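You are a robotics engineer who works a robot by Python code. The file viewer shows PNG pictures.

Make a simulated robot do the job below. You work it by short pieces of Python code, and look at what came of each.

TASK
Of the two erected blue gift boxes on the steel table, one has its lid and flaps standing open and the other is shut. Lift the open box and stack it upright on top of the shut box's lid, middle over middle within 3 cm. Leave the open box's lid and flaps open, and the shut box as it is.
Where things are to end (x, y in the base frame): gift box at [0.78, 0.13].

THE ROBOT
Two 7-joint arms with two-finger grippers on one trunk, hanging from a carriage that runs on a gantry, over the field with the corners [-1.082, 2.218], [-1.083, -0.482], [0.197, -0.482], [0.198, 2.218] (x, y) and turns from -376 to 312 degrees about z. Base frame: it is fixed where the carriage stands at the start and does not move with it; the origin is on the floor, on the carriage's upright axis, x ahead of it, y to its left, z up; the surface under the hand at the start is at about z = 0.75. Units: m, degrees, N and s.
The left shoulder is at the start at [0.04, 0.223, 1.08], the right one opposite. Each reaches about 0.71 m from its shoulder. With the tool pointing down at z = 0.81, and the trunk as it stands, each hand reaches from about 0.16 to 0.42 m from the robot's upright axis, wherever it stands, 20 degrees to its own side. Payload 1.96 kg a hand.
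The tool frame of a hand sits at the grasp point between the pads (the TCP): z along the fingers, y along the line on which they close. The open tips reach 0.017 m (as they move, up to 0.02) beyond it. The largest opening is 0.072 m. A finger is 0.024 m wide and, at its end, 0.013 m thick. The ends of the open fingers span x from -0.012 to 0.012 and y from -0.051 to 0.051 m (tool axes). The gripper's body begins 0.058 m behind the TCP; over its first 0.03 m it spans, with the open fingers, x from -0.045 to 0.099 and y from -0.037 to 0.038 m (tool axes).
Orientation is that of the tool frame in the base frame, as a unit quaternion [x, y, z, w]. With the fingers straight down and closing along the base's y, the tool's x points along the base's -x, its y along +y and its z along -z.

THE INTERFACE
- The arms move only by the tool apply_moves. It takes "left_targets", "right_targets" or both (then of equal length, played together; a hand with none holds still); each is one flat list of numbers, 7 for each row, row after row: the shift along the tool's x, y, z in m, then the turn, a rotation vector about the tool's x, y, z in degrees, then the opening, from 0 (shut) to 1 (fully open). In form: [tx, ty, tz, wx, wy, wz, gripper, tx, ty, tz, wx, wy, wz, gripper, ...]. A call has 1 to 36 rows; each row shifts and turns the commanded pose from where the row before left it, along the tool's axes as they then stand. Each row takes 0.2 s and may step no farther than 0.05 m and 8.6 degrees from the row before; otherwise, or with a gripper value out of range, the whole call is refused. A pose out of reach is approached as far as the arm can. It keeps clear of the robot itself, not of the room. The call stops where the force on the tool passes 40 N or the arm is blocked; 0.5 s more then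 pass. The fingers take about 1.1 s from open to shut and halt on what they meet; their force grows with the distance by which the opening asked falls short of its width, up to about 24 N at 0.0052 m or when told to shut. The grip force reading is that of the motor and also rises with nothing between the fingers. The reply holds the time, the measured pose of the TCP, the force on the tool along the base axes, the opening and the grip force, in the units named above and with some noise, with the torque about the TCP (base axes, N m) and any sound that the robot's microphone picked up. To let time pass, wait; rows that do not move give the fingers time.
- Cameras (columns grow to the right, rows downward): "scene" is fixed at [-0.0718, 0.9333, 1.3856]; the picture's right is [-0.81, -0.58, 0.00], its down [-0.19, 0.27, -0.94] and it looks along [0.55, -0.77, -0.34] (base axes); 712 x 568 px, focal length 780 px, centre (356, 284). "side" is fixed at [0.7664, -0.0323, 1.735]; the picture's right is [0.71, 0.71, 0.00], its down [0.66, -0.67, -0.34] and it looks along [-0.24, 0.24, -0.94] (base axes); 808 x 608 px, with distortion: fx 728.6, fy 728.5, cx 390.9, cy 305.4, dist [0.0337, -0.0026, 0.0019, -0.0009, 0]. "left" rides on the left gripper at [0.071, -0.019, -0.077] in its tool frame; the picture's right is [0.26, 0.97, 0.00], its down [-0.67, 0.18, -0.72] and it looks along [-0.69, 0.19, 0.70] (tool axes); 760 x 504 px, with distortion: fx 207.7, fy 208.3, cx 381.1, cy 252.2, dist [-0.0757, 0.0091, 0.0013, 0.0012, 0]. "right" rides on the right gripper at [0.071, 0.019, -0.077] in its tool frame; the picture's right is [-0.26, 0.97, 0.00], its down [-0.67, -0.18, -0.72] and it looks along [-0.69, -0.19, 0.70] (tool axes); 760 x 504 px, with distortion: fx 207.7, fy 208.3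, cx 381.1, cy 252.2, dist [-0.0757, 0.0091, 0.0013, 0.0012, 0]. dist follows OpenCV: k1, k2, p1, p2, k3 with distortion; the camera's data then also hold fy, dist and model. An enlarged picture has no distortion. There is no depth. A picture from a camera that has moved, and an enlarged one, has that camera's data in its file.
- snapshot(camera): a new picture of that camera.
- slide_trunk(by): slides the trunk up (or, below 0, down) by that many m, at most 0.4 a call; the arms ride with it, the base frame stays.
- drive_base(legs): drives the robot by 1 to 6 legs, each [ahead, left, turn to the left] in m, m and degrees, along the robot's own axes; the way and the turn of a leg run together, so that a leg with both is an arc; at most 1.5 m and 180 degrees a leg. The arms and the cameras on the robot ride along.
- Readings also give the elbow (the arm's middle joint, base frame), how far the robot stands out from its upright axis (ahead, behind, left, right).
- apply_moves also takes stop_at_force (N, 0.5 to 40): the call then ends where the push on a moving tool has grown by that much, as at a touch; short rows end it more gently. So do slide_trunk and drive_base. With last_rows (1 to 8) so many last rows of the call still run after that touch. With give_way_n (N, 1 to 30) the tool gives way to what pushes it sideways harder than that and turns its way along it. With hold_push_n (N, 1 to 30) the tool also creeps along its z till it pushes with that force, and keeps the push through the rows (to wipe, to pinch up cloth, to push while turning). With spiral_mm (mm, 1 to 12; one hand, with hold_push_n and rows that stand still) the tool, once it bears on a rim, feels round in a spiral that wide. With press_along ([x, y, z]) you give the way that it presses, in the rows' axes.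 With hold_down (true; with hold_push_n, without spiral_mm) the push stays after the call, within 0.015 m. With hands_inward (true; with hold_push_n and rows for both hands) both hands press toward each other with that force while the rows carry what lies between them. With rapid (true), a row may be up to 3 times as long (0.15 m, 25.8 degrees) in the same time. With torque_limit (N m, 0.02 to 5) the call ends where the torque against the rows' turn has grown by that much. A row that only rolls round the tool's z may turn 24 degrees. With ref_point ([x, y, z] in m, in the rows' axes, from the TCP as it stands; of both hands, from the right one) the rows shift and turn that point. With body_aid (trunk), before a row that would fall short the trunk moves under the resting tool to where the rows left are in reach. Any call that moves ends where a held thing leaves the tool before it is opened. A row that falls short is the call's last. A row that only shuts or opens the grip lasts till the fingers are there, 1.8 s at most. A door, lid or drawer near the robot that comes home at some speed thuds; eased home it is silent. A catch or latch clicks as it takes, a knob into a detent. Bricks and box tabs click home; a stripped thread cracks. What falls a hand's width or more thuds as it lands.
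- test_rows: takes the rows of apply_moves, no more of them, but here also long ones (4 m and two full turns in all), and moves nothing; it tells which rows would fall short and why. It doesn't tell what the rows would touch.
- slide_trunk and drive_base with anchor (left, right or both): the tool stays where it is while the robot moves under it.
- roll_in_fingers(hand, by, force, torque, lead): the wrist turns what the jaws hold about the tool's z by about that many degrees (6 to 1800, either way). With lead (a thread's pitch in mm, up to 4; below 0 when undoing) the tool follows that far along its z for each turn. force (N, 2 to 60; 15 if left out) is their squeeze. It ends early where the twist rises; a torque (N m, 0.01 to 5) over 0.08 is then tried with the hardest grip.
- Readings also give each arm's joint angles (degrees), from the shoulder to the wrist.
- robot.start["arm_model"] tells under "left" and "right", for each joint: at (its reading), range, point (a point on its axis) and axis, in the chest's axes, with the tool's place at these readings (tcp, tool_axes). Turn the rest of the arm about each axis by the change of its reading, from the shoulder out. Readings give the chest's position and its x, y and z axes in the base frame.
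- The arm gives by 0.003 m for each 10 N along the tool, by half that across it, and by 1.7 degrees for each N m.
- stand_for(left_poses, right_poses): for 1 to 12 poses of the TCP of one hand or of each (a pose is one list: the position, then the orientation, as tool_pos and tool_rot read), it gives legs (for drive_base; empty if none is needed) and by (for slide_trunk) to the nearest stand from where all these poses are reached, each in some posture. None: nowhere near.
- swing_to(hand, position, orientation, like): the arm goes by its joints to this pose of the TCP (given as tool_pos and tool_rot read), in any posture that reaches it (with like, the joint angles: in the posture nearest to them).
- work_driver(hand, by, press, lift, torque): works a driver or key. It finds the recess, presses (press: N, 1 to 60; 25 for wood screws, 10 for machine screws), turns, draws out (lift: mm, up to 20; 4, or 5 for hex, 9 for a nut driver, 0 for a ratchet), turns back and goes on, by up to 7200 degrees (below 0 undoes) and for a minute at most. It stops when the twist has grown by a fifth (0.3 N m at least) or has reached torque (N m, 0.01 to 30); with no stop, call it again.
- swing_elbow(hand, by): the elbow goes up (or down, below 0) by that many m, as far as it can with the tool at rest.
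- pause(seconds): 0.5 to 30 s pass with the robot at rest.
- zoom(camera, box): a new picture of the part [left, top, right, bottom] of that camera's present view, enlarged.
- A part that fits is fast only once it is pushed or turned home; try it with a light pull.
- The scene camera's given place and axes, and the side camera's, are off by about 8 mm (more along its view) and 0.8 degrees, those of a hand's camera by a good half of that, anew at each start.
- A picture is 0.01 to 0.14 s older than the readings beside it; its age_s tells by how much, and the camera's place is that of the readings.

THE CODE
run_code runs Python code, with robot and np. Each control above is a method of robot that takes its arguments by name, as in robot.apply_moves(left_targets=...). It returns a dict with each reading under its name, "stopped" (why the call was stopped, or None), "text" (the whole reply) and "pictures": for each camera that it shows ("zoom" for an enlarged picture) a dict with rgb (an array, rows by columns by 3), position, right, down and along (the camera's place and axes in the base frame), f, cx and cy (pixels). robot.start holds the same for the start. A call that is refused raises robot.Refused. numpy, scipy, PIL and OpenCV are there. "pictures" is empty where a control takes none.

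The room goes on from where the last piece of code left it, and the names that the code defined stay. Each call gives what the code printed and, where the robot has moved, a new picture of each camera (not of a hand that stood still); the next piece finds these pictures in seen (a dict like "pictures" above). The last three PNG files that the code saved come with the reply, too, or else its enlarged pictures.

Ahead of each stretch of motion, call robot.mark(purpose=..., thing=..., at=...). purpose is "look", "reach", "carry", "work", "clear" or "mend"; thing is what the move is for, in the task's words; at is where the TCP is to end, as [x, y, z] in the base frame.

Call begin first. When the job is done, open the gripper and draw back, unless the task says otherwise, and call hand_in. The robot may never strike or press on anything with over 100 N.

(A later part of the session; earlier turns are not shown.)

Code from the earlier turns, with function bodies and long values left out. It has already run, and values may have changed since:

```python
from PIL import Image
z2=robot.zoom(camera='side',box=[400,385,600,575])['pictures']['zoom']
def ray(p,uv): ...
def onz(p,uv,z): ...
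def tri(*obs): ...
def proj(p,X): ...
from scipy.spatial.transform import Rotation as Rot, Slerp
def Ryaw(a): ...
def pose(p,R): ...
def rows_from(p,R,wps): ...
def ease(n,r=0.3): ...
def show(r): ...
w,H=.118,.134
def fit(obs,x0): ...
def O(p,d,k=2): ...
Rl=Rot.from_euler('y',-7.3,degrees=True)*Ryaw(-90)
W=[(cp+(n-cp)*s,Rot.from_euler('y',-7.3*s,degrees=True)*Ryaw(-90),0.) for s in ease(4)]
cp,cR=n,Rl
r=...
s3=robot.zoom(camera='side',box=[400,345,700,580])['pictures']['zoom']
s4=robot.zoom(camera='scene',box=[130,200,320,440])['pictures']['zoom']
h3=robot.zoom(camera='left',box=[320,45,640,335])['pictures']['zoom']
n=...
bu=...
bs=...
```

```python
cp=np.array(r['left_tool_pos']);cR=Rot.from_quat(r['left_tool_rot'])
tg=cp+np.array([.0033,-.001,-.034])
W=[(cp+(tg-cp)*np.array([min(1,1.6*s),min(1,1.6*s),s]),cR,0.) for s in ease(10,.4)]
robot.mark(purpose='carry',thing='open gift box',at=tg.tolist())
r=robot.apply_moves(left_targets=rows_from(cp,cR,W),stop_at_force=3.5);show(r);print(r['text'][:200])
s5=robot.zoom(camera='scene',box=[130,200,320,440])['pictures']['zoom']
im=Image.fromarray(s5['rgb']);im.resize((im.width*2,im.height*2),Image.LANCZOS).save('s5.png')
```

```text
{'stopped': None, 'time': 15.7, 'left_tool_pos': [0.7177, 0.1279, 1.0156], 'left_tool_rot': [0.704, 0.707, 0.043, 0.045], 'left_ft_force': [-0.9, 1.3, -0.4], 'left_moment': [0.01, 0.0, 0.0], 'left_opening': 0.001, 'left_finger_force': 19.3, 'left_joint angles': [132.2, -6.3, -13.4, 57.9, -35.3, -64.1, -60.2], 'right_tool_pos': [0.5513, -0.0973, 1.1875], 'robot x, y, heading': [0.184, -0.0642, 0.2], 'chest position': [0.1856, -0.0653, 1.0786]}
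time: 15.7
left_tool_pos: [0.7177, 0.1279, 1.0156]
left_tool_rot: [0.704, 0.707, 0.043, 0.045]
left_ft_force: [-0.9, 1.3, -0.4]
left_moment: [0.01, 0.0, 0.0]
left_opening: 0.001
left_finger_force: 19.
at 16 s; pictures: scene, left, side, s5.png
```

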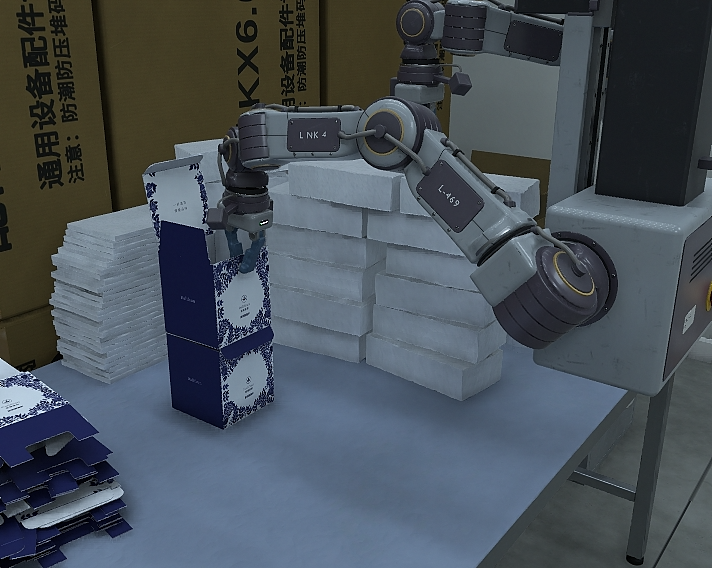

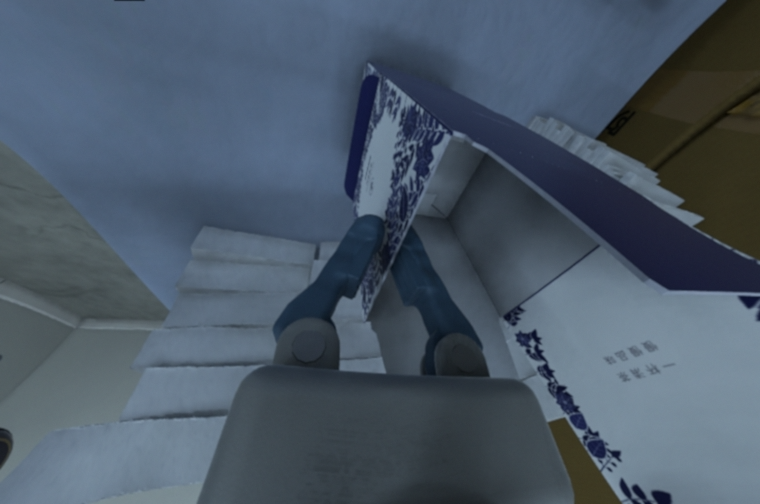

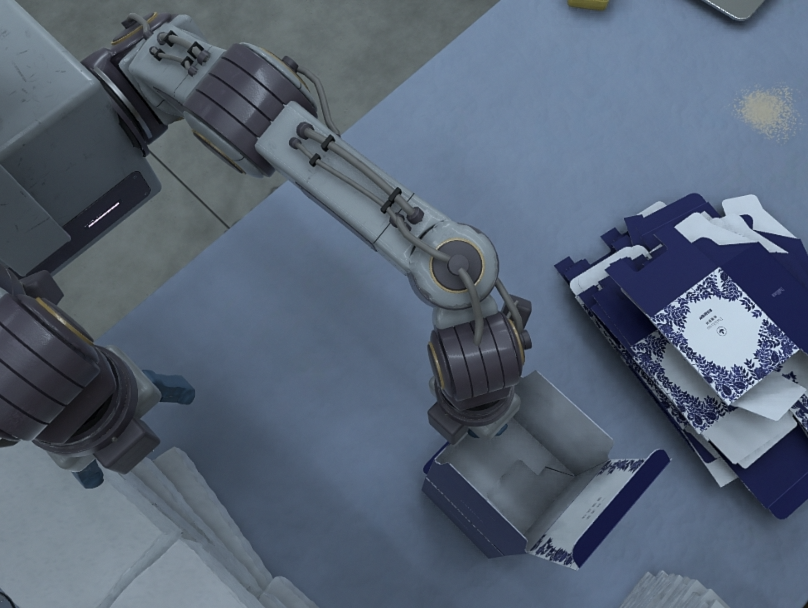

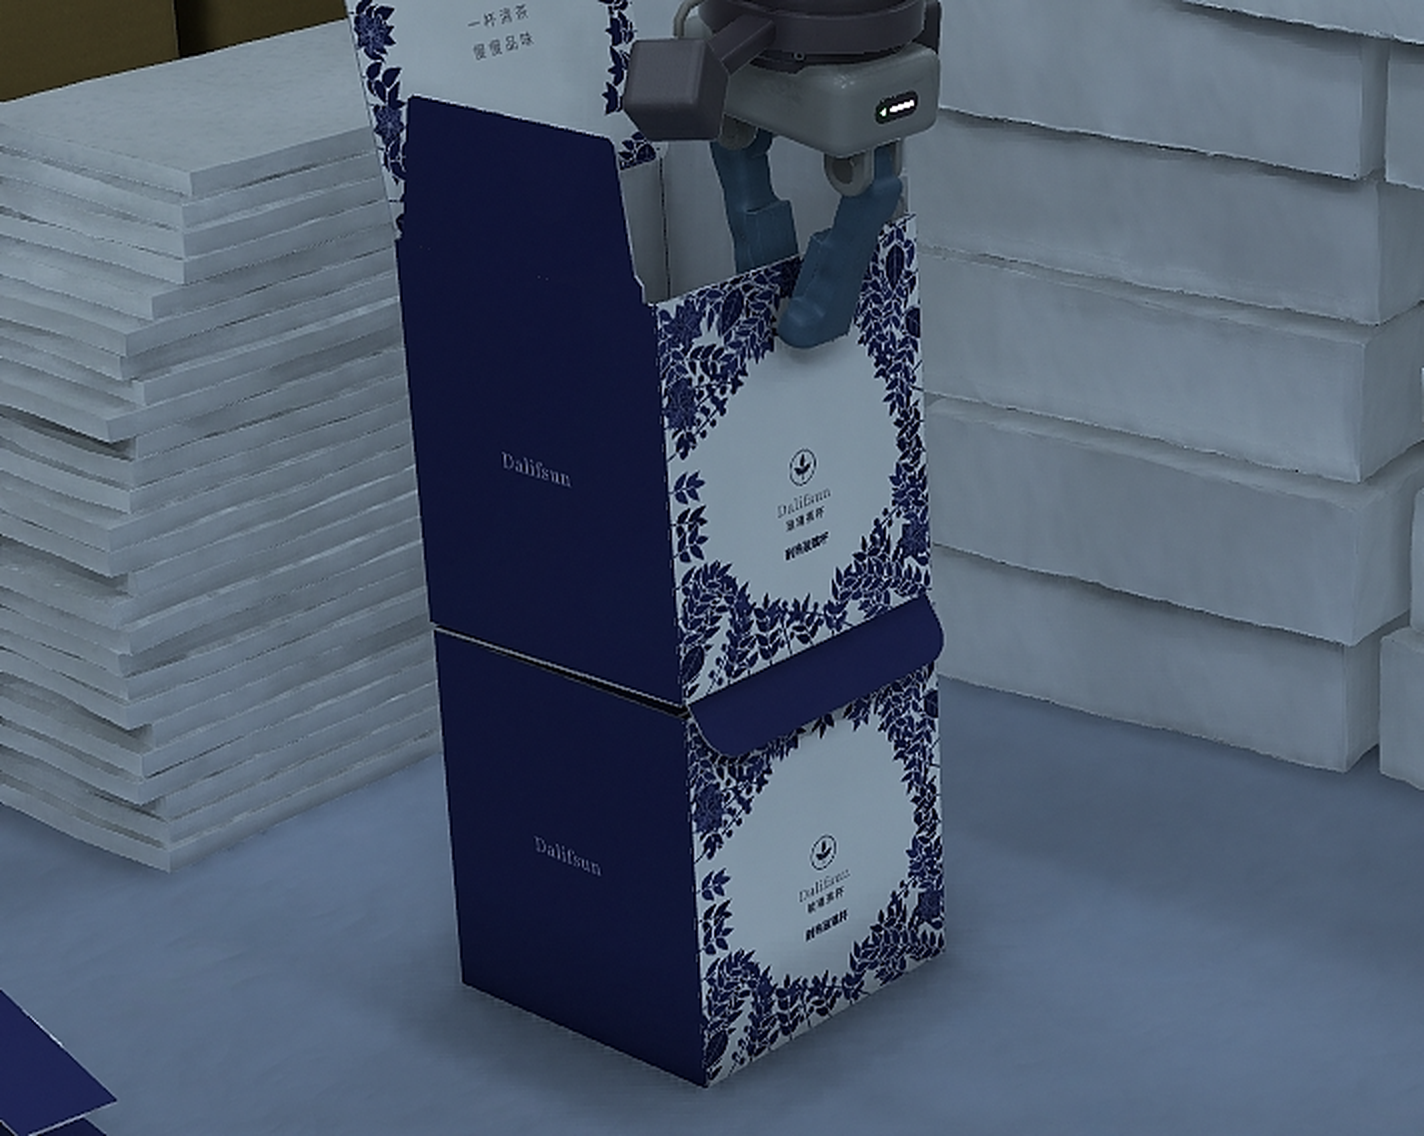

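```python
cp=np.array(r['left_tool_pos']);cR=Rot.from_quat(r['left_tool_rot'])
from scipy.interpolate import CubicSpline,PchipInterpolator
K=np.array([[0,0,0],[-.001,0,.025],[-.004,0,.05],[-.02,0,.075],[-.06,.004,.098],[-.13,.012,.115]])
u=np.r_[0,np.cumsum(np.linalg.norm(np.diff(K,axis=0),axis=1))];sp=PchipInterpolator(u/u[-1],K)
W=[(cp,cR,.5)]+[(cp+sp(s),cR,float(.5+.5*np.clip((s-.35)/.55,0,1))) for s in ease(14)]
rows=rows_from(cp,cR,W)
t=robot.test_rows(left_targets=rows)['text'];print(t)
if 'short' not in t:
    robot.mark(purpose='clear',thing='open gift box',at=W[-1][0].tolist())
    r=robot.apply_moves(left_targets=rows);show(r);print(r['text'])
    s6=robot.zoom(camera='side',box=[400,345,700,580])['pictures']['zoom']
    s7=robot.zoom(camera='scene',box=[120,145,330,440])['pictures']['zoom']
    for n,z in [('s6',s6),('s7',s7)]:
        im=Image.fromarray(z['rgb']);im.resize((im.width*2,im.height*2),Image.LANCZOS).save(n+'.png')
```

```text
every row is in reach
{'stopped': None, 'time': 19.9, 'left_tool_pos': [0.5881, 0.1395, 1.1311], 'left_tool_rot': [0.704, 0.708, 0.042, 0.046], 'left_ft_force': [-0.2, 0.7, 0.3], 'left_moment': [0.01, 0.0, 0.0], 'left_opening': 0.0717, 'left_finger_force': 0.0, 'left_joint angles': [166.6, -10.4, -17.3, 88.6, -45.9, -68.0, -59.0], 'right_tool_pos': [0.5514, -0.0973, 1.1876], 'robot x, y, heading': [0.184, -0.0642, 0.2], 'chest position': [0.1857, -0.0653, 1.0786]}
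time: 19.9
left_tool_pos: [0.5881, 0.1395, 1.1311]
left_tool_rot: [0.704, 0.708, 0.042, 0.046]
left_ft_force: [-0.2, 0.7, 0.3]
left_moment: [0.01, 0.0, 0.0]
left_opening: 0.0717
left_finger_force: 0.0
left_joint angles: [166.6, -10.4, -17.3, 88.6, -45.9, -68.0, -59.0]
left_elbow: [0.3119, 0.1179, 1.3246]
right_tool_pos: [0.5514, -0.0973, 1.1876]
right_tool_rot: [-0.001, 1.0, -0.001, 0.0]
right_ft_force: [1.1, -0.2, 0.8]
right_moment: [0.0, -0.03, 0.02]
right_opening: 0.072
right_finger_force: 0.1
right_joint angles: [164.5, -12.1, 31.8, 67.1, 28.0, -93.8, 5.8]
right_elbow: [0.3156, -0.2189, 1.315]
left joints allow a turn about the tool's z of: [100.0, -240.0]
trunk travel left (down, up): [-0.403, 0.437]
robot x, y, heading: [0.184, -0.0642, 0.2]
stands out: [0.457, 0.094, 0.304, 0.283]
chest position: [0.1857, -0.0653, 1.0786]
chest axes: [[1.0, 0.0013, 0.0], [-0.0013, 1.0, 0.0], [0.0, 0.0, 1.0]]
at 20 s; pictures: scene, left, side, s6.png, s7.png
```

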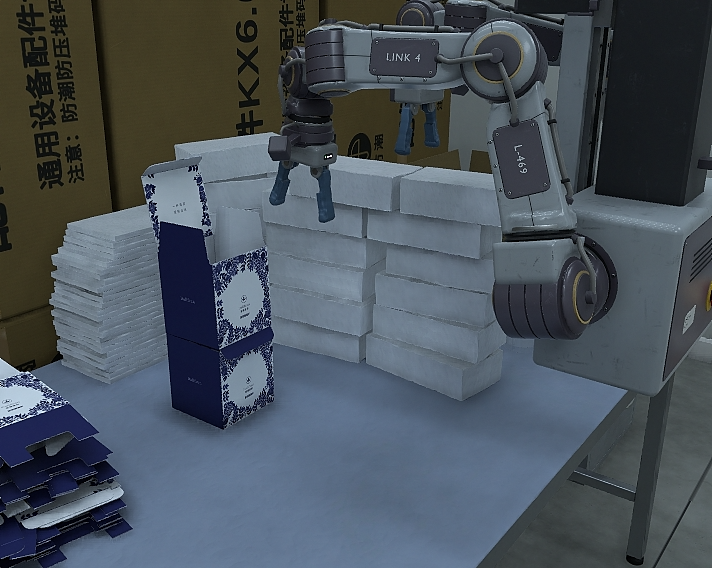

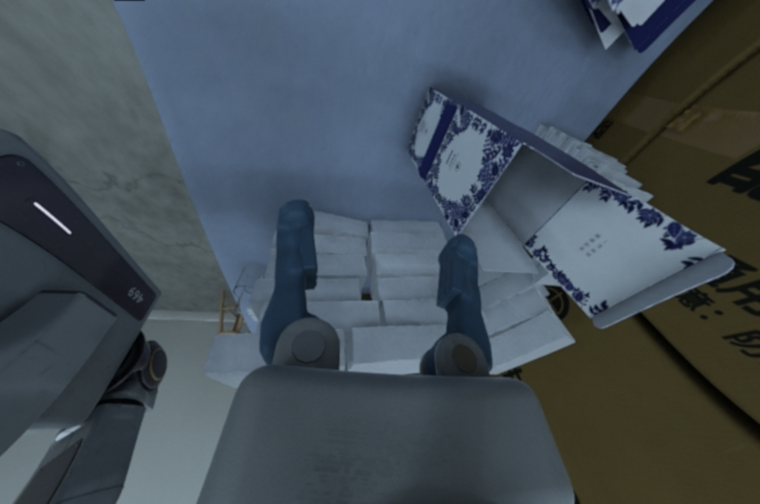

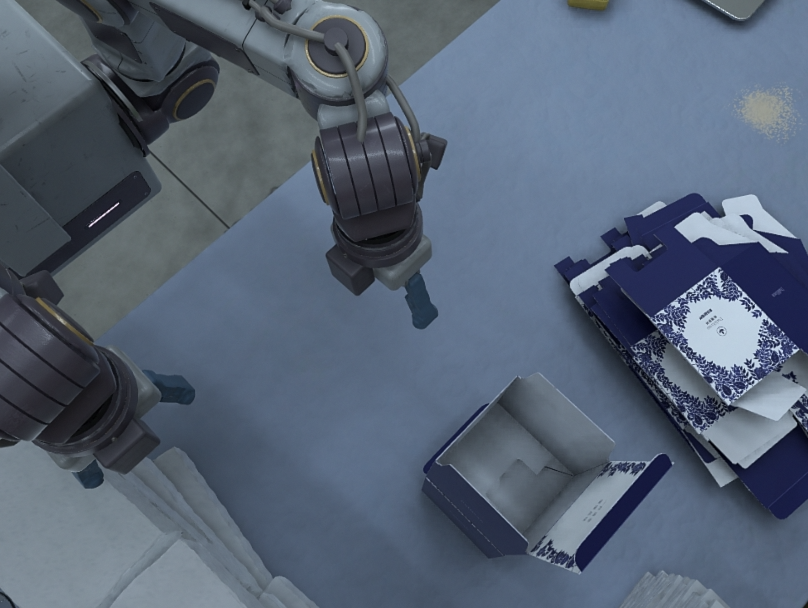

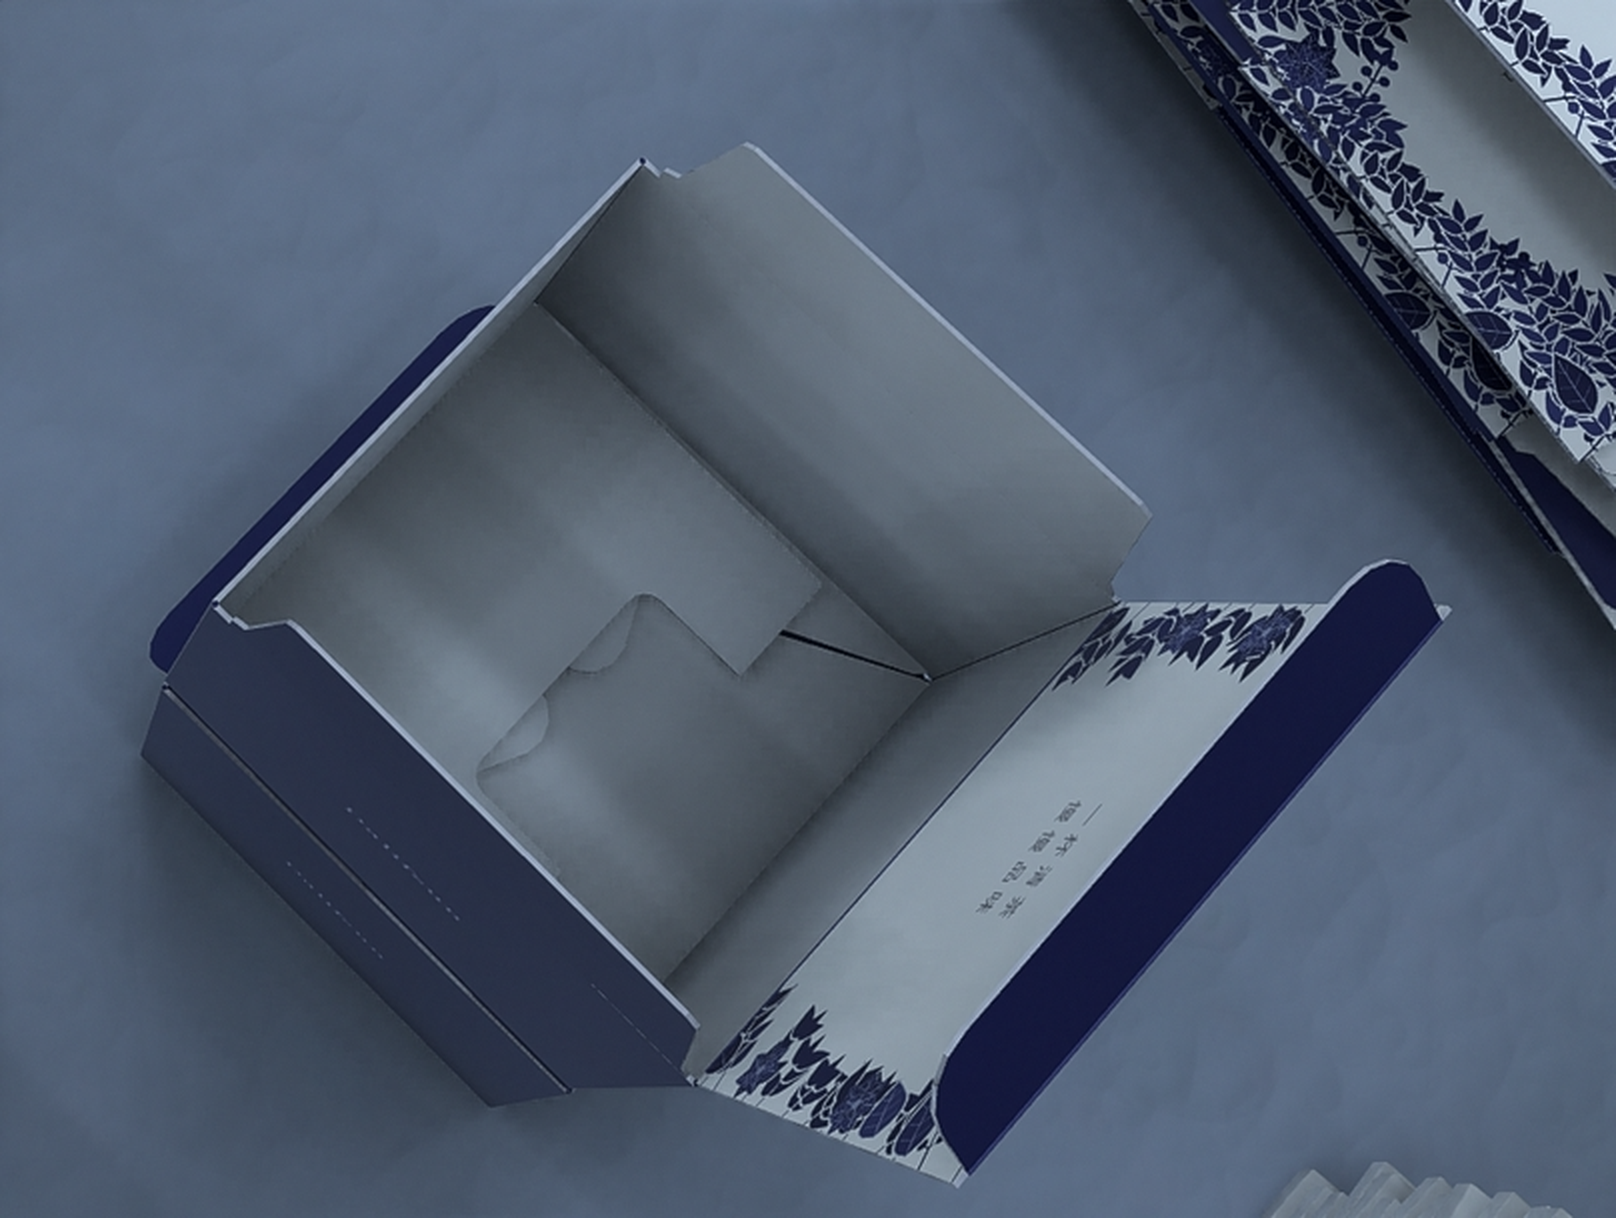

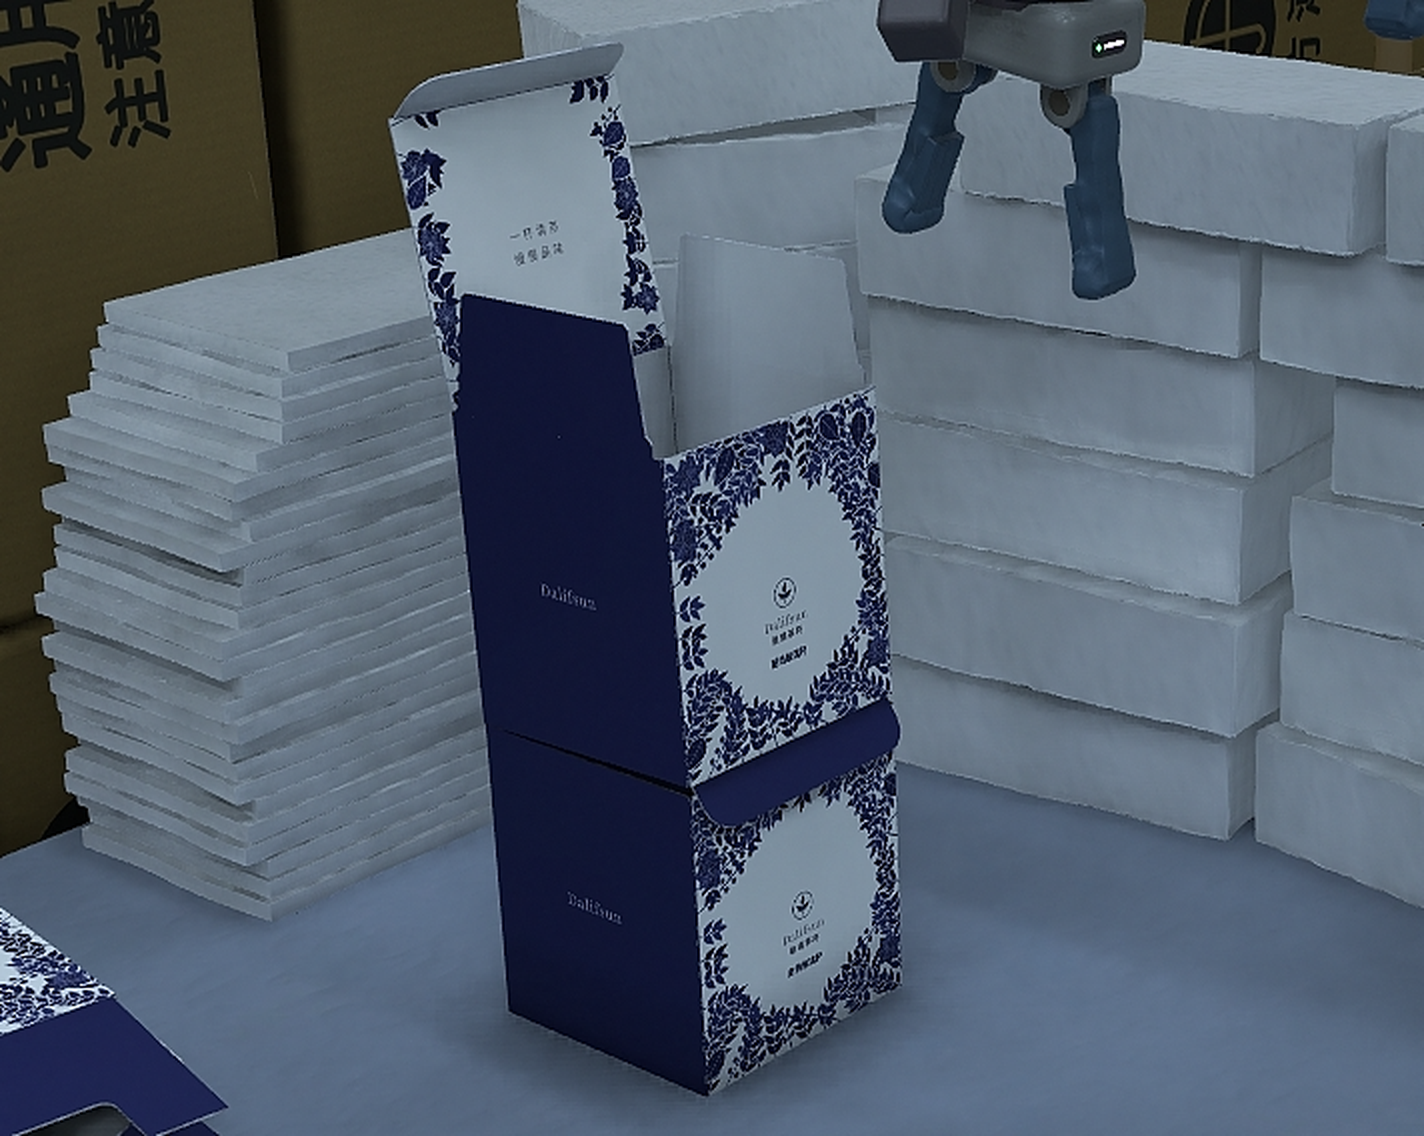

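```python
bu=fit(O(s6,dict(FLt=(642,160),FRt=(215,604),FRb=(166,682),BRb=(571,1088),BRt=(696,1084),BLt=(1117,601),BLb=(931,680)))+O(s7,dict(FLt=(664,460),FRt=(874,387),FLb=(690,785),FRb=(891,697),BLb=(485,723),BLt=(453,412))),[.78,.13,.9])
print('offset',bu[0][:2]-bs[0][:2])
for k in ['BLb','FLb','FRb']: print(k, proj(s7,onz(s4,np.array(dict(BLb=(463,983),FLb=(706,1087),FRb=(945,949))[k])/2,.76))*2)
```

```text
bottom mid [0.7792 0.1244 0.8992] rpy [0.1148 1.3676 0.6751] rms 0.001877937622393494 lowest 0.8977172389352615
offset [-0.0011  0.0011]
BLb [ 509.2349 1011.5143]
FLb [ 706.9566 1096.1302]
FRb [901.4215 983.859 ]
at 20 s; pictures: none, as the robot has not moved
```

Request:
hand_in()

```text
Handed in.
```

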